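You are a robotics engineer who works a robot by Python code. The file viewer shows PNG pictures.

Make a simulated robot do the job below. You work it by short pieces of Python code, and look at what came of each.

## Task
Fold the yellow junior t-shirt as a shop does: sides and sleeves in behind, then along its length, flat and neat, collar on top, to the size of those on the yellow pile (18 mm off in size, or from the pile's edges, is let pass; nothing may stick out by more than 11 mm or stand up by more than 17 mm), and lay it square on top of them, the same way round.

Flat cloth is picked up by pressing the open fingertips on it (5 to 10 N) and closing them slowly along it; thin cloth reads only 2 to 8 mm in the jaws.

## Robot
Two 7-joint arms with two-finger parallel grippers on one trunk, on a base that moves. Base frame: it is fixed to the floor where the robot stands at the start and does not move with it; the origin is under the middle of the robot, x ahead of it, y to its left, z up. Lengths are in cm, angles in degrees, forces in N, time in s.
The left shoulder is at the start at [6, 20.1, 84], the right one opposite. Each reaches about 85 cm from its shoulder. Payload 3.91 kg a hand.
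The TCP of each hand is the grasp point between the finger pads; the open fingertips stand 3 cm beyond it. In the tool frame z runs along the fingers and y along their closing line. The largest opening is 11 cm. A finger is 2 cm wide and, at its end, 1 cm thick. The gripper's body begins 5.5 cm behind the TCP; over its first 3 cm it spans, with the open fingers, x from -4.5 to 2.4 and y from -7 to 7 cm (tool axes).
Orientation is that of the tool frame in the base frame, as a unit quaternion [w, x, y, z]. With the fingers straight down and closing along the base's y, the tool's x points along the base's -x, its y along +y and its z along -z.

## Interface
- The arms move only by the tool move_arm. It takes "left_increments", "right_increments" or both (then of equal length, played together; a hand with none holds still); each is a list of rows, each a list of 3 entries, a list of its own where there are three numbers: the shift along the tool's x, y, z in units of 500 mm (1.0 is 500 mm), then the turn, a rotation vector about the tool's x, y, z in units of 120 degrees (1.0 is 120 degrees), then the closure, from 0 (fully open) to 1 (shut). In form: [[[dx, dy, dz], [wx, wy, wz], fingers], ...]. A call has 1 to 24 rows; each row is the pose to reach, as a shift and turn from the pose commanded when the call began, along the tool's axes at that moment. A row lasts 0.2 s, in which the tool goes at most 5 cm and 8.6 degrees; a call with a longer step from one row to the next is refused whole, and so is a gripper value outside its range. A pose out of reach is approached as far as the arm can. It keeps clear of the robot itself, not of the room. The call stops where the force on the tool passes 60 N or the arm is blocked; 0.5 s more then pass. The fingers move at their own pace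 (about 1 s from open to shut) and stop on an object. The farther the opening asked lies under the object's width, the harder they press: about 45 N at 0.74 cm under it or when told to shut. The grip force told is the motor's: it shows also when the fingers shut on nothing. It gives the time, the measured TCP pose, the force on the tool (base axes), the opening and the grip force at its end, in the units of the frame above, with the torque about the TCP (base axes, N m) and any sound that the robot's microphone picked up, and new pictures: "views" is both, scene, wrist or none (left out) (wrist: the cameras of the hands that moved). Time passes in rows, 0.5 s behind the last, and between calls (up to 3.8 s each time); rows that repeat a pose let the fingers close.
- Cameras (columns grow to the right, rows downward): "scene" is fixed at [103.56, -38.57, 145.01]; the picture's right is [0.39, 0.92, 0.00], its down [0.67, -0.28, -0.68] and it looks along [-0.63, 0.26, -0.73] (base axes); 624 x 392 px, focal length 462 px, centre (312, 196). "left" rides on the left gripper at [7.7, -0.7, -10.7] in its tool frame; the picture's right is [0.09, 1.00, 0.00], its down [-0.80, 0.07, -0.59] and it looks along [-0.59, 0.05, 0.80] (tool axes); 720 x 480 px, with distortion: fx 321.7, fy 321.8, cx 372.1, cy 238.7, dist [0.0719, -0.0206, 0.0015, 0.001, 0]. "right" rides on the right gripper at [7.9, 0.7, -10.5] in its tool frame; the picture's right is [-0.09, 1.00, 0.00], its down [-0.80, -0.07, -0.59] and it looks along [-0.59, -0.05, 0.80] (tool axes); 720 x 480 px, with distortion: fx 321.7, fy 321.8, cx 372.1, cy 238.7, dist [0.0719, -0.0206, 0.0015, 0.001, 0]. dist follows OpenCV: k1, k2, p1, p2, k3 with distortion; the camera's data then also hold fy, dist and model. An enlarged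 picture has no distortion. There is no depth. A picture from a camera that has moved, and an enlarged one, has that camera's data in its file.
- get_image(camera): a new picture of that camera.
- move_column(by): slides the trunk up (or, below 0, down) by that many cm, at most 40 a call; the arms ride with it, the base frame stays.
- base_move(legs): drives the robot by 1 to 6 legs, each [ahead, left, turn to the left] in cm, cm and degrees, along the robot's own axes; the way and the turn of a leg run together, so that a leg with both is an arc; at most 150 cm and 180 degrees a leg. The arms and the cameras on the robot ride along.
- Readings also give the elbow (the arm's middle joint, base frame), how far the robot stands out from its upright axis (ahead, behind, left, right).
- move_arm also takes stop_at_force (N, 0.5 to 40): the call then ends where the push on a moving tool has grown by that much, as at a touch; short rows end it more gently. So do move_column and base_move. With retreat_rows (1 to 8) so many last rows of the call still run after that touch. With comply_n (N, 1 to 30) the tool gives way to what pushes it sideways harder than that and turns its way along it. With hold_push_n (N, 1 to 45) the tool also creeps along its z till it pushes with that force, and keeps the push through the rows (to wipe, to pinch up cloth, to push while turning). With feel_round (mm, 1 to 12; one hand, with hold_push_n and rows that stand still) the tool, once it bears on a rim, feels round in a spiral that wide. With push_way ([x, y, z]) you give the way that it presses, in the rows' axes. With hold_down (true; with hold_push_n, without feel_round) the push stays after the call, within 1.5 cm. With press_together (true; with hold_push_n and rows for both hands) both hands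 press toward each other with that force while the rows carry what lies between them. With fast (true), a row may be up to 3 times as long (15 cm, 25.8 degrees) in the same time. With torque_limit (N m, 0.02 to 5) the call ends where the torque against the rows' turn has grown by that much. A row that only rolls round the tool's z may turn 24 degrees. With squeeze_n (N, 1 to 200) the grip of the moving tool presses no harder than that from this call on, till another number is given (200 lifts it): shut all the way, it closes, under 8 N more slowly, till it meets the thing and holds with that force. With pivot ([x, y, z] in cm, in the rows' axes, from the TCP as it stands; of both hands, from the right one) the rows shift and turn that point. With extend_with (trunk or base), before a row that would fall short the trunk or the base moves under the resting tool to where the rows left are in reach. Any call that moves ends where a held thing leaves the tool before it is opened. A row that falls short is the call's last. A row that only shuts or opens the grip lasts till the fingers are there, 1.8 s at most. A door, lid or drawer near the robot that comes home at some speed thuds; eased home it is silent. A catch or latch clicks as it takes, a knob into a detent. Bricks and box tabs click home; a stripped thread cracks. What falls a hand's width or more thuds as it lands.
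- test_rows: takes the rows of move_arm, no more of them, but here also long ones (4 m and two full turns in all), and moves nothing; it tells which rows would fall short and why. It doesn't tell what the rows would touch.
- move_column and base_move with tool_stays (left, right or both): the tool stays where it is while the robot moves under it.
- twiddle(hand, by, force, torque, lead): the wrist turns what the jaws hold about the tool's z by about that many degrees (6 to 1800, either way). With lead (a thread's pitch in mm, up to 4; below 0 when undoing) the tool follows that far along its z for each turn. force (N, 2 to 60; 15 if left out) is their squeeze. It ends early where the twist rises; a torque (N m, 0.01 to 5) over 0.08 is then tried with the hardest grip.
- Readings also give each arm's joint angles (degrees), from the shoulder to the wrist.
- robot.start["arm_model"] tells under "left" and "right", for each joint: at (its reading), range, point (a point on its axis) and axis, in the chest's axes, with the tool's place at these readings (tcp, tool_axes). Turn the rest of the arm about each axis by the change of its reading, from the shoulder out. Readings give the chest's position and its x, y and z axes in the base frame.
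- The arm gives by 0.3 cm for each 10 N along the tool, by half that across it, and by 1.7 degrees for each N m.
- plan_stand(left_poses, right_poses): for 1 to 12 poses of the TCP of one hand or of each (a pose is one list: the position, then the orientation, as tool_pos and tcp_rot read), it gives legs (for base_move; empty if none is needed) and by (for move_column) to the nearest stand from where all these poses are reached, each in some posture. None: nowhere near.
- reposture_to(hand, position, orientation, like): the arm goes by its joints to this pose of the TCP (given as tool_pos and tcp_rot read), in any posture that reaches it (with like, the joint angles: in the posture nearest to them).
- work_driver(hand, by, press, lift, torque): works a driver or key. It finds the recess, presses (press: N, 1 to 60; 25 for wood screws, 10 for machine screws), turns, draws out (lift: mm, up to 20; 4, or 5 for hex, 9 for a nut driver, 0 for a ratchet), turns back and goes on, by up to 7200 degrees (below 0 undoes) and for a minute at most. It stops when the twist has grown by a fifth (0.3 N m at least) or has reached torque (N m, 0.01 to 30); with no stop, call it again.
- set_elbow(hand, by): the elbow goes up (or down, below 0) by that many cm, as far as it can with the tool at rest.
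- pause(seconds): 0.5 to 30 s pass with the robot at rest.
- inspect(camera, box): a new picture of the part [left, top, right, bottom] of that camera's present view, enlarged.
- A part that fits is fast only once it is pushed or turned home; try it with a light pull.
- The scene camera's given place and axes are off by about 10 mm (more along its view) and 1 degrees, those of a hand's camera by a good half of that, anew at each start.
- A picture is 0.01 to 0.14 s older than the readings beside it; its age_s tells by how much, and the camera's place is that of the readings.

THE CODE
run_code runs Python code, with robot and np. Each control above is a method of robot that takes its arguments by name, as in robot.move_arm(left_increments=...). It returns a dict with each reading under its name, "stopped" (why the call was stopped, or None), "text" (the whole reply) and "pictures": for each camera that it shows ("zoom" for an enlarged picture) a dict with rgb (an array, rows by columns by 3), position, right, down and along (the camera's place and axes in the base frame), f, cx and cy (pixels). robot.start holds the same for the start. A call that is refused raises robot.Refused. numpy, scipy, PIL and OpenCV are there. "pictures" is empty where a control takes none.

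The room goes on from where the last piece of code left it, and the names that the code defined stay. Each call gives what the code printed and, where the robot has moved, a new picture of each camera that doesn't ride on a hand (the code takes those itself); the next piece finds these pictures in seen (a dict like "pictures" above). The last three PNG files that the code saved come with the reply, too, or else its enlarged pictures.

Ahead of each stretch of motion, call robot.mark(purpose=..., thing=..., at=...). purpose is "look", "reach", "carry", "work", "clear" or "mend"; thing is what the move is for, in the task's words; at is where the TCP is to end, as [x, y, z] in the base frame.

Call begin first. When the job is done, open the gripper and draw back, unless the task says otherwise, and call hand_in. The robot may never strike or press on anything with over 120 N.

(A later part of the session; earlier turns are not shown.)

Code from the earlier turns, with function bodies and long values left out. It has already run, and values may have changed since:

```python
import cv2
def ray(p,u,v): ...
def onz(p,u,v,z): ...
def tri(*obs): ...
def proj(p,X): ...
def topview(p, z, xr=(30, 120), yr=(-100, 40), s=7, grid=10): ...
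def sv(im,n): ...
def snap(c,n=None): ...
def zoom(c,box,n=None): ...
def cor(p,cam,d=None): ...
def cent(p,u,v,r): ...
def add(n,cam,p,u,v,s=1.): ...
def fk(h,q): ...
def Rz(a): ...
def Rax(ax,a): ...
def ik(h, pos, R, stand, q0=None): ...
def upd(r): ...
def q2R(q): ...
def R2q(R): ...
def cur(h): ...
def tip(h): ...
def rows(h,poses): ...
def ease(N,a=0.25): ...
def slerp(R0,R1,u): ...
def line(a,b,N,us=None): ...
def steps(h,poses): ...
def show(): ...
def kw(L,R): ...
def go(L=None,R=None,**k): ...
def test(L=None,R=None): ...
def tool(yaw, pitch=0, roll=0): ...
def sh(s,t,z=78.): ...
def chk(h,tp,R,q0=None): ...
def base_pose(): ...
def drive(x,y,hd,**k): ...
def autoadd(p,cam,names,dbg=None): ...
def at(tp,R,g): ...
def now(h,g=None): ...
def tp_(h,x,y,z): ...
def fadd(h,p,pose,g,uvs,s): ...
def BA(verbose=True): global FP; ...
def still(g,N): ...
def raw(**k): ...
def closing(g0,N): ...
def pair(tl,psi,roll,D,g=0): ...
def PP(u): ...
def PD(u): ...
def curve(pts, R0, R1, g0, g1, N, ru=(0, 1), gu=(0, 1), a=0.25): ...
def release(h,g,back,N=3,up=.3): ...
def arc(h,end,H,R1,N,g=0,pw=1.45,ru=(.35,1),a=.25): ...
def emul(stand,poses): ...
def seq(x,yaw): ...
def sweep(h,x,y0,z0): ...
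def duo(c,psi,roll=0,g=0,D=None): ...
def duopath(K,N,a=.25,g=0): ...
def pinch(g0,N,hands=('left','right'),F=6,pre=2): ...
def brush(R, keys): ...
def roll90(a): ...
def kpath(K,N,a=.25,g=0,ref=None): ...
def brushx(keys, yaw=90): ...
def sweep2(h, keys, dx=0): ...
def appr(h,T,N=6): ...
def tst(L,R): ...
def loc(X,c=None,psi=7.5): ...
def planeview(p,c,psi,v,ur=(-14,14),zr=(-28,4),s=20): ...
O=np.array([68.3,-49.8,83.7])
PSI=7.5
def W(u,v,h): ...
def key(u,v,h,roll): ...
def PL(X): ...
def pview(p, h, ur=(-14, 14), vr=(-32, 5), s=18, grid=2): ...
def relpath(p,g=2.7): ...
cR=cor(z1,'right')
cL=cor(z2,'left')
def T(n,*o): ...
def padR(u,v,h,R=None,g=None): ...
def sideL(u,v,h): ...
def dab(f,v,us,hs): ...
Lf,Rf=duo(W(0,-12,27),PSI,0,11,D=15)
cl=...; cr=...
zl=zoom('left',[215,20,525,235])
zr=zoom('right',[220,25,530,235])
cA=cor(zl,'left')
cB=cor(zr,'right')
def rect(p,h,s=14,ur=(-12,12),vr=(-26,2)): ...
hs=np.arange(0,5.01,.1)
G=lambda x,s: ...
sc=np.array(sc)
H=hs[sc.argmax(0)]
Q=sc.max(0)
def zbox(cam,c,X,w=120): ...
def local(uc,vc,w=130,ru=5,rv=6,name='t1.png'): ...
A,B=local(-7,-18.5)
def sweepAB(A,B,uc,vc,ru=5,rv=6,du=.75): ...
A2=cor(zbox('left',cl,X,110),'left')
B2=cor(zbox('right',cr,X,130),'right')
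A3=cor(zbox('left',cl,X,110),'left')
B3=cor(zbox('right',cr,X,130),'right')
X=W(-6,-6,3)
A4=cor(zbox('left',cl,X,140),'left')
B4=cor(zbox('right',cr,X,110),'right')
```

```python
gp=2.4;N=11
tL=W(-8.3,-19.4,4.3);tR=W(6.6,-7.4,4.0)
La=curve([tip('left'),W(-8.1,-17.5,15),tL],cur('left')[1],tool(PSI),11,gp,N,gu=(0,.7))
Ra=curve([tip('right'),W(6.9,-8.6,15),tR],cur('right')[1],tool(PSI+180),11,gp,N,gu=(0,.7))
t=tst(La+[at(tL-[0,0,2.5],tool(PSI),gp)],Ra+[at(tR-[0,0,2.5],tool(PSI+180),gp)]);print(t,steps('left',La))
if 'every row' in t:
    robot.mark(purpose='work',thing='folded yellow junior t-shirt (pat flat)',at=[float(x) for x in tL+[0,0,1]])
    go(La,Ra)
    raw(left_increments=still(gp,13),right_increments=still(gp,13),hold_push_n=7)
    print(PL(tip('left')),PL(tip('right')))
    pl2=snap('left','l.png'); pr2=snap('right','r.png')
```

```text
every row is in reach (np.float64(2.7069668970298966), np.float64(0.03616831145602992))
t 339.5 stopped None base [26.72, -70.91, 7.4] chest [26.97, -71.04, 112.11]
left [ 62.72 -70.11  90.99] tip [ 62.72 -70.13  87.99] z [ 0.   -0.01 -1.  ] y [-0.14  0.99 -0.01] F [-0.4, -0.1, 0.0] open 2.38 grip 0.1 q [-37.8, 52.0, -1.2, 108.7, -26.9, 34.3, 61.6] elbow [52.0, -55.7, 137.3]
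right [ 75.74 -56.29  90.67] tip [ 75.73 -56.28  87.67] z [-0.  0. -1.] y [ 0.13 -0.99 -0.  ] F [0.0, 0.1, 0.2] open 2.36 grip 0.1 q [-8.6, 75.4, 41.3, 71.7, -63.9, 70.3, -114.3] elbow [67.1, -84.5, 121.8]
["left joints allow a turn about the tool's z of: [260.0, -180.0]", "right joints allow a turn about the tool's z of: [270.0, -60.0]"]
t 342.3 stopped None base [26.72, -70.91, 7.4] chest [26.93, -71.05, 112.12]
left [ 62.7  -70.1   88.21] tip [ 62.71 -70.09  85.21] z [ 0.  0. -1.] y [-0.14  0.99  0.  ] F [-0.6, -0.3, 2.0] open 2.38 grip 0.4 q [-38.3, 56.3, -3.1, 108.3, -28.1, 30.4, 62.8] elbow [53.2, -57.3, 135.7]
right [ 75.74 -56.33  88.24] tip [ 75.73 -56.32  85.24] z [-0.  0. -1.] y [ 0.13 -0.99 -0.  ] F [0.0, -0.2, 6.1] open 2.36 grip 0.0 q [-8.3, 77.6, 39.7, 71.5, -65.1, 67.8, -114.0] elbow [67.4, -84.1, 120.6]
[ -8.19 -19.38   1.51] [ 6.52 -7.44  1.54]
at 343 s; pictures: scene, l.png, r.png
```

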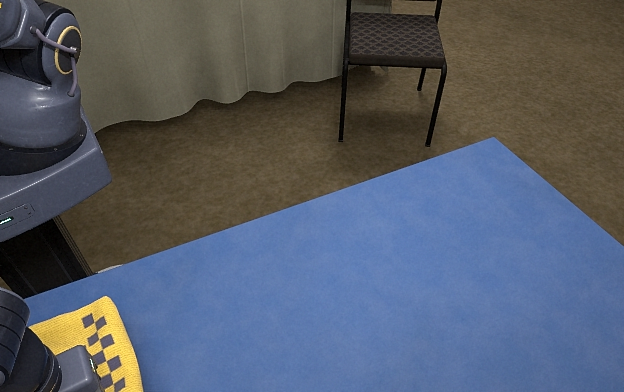

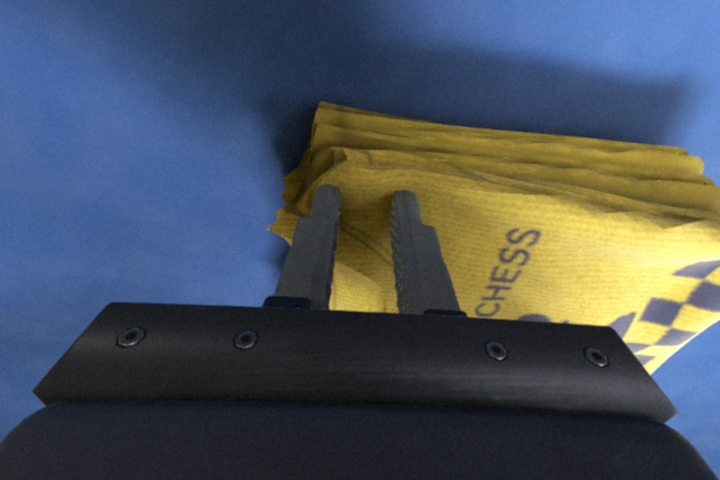

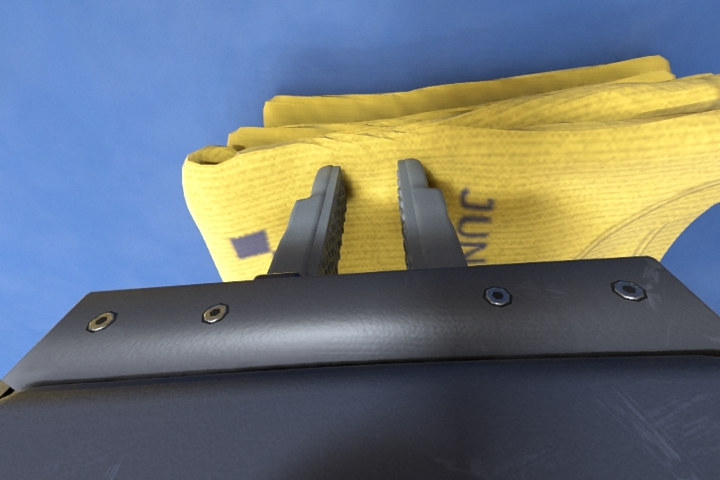

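```python
raw(left_increments=still(gp,4),right_increments=still(gp,4),hold_push_n=7)
print(PL(tip('left')),PL(tip('right')))
N=14
La=curve([tip('left'),tip('left')+[0,0,4],W(-8.0,-17,16),Lf[0]+3*Lf[1][:,2]],cur('left')[1],Lf[1],gp,11,N,gu=(.3,.9))
Ra=curve([tip('right'),tip('right')+[0,0,4],W(7.0,-9,16),Rf[0]+3*Rf[1][:,2]],cur('right')[1],Rf[1],gp,11,N,gu=(.3,.9))
robot.mark(purpose='clear',thing='folded yellow junior t-shirt on the pile',at=[float(x) for x in Lf[0]])
go(La,Ra)
pl=snap('left'); pr=snap('right');cl=cor(pl,'left');cr=cor(pr,'right')
zl=zoom('left',[215,20,525,235]);zr=zoom('right',[220,25,530,235])
cA=cor(zl,'left');cB=cor(zr,'right')
sv(np.hstack([pview(cA,1.8,(-13,13),(-27,3),s=28,grid=1),pview(cB,1.8,(-13,13),(-27,3),s=28,grid=1)]),'tv.png')
X=W(-7,-18.5,2.8);A=cor(zbox('left',cl,X,130),'left');B=cor(zbox('right',cr,X,110),'right')
sweepAB(A,B,-7,-18.5,3.6,6)
X=W(5,-7,3);A2=cor(zbox('left',cl,X,110),'left');B2=cor(zbox('right',cr,X,130),'right')
sweepAB(A2,B2,5,-6,5,7,1)
sv(np.hstack([A['rgb'],B['rgb']]),'t1.png')
```

```text
t 344.4 stopped None base [26.72, -70.91, 7.4] chest [26.91, -71.06, 112.12]
left [ 62.66 -70.12  88.04] tip [ 62.67 -70.11  85.04] z [ 0.  0. -1.] y [-0.14  0.99  0.  ] F [-0.4, -0.1, 5.9] open 2.38 grip 0.3 q [-38.4, 56.6, -3.3, 108.3, -28.1, 30.1, 63.0] elbow [53.3, -57.5, 135.6]
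right [ 75.76 -56.3   88.23] tip [ 75.75 -56.3   85.23] z [-0. -0. -1.] y [ 0.13 -0.99 -0.  ] F [-0.4, -1.1, 6.3] open 2.36 grip 0.2 q [-8.4, 77.7, 39.7, 71.3, -65.0, 67.9, -114.1] elbow [67.4, -84.0, 120.6]
[ -8.23 -19.4    1.34] [ 6.54 -7.42  1.53]
t 347.6 stopped None base [26.72, -70.91, 7.4] chest [26.93, -71.01, 112.04]
left [ 62.49 -62.54 113.47] tip [ 62.48 -62.55 110.47] z [-0. -0. -1.] y [-0.13  0.99 -0.  ] F [-0.5, 0.0, -0.4] open 11.0 grip 0.1 q [-34.1, 20.1, 3.5, 102.1, -17.8, 71.2, 45.4] elbow [39.0, -44.4, 144.1]
right [ 77.26 -60.66 113.41] tip [ 77.27 -60.65 110.41] z [ 0.  0. -1.] y [ 0.13 -0.99 -0.  ] F [0.0, 0.1, -0.5] open 10.94 grip 0.1 q [-11.0, 55.4, 48.9, 62.4, -51.2, 93.7, -125.3] elbow [62.5, -88.3, 131.9]
["left joints allow a turn about the tool's z of: [260.0, -200.0]", "right joints allow a turn about the tool's z of: [320.0, -50.0]"]
dv 0
    v:  -13  -14  -15  -16  -17  -18  -19  -20  -21  -22  -23
u -4.4  2.4  2.3  2.2  2.1  2.0    .    .    .  1.4  1.3  1.0
u -5.2  2.3  2.3  2.2  2.1  2.1  2.2  2.2    .  1.6  1.5  1.1
u -5.9  2.3  2.3  2.2  2.2  2.2  2.3  2.3  2.3    .    .  1.1
u -6.7  2.3  2.3  2.3  2.2  2.3  2.3  2.4  2.4  2.4    .    .
u -7.4  2.4  2.3  2.3  2.3    .    .  2.6  2.6  2.5  2.4  2.1
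u -8.2    .    .    .    .  2.7  2.7  2.7  2.7  2.6  2.4  2.2
u -8.9  3.1    .  3.0  2.9  2.8  2.7  2.7  2.7  2.7  2.5  2.4
u -9.7  2.9  2.8  3.0  2.9  2.8  2.7  2.7    .  2.3  2.4    .
u-10.4  2.9  2.9  2.8  2.8    .  2.3  2.6    .  2.2  2.4    .
dv 1
    v:    0   -1   -2   -3   -4   -5   -6   -7   -8   -9  -10  -11  -12
u  9.0    .    .    .  3.2  2.0  1.9  2.0  2.2  2.2  2.3  2.5  2.7  2.8
u  8.0    .    .  3.3  3.2  3.0  2.9    .    .  3.0  3.0    .  2.8  3.2
u  7.0    .    .    .    .  2.9  2.9  2.9  2.9  2.9  2.9    .  3.2  3.2
u  6.0    .    .    .    .  2.8  2.8  2.7  2.7  2.8  2.8    .  3.2  2.9
u  5.0    .  2.9  2.8  2.6  2.6  2.6  2.7  2.7  2.8    .  1.0  3.2  2.8
u  4.0  2.5  2.4  2.4  2.5  2.6    .    .    .    .    .  3.3  2.8  2.8
u  3.0    .  2.4  2.4  2.4  2.9    .  1.1  1.1  3.4  3.4  3.3  1.0  2.9
u  2.0    .  2.4  2.4  2.4    .  3.2  3.3  3.4  3.4    .  3.2  3.1  3.0
u  1.0    .  2.3  2.4  2.5  2.9  3.3  3.3  3.3    .  3.1  3.1  3.1  2.9
at 348 s; pictures: scene, tv.png, t1.png
```

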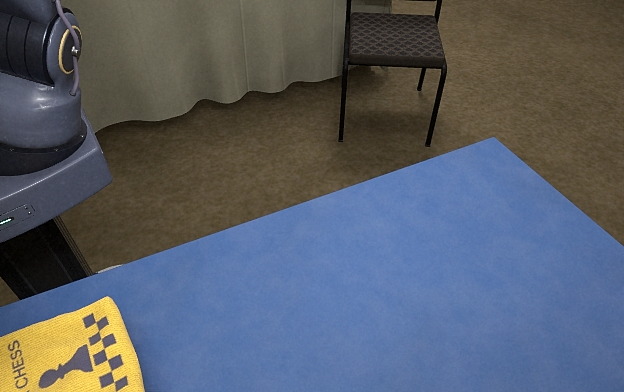

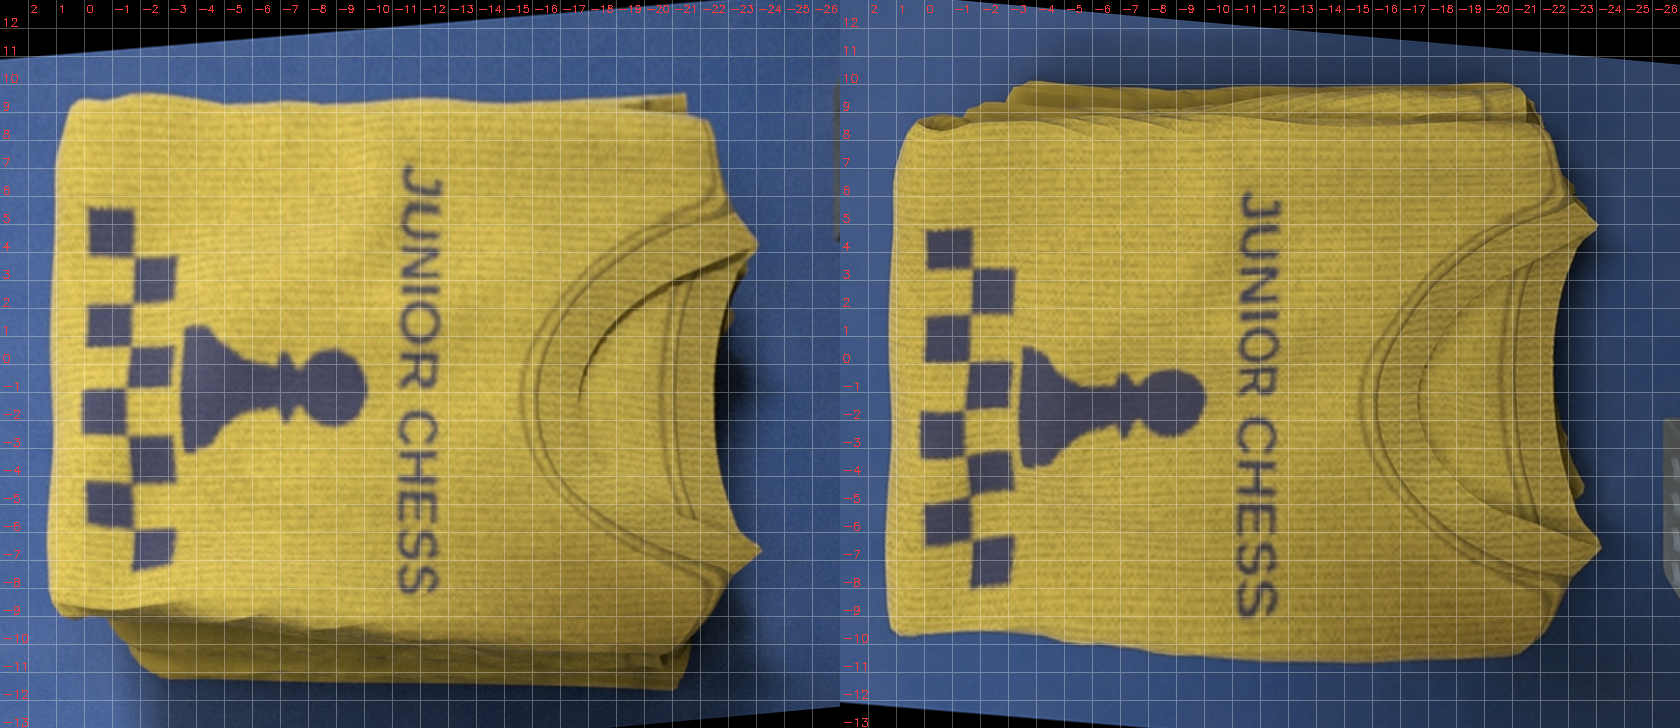

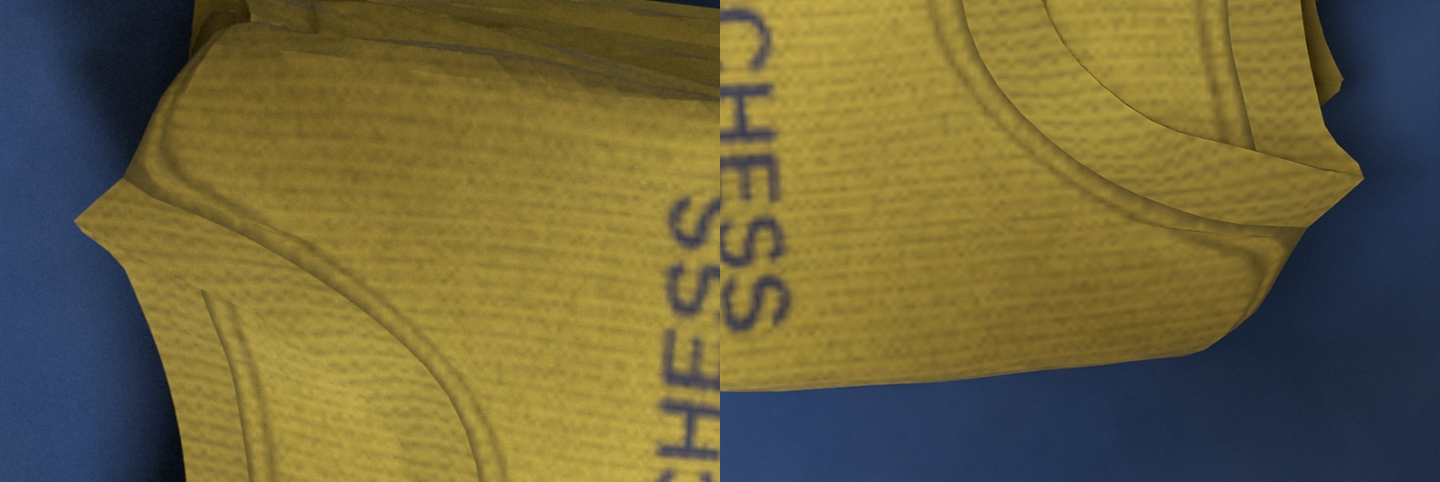

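Request:
hand_in()

```text
Handed in.
```

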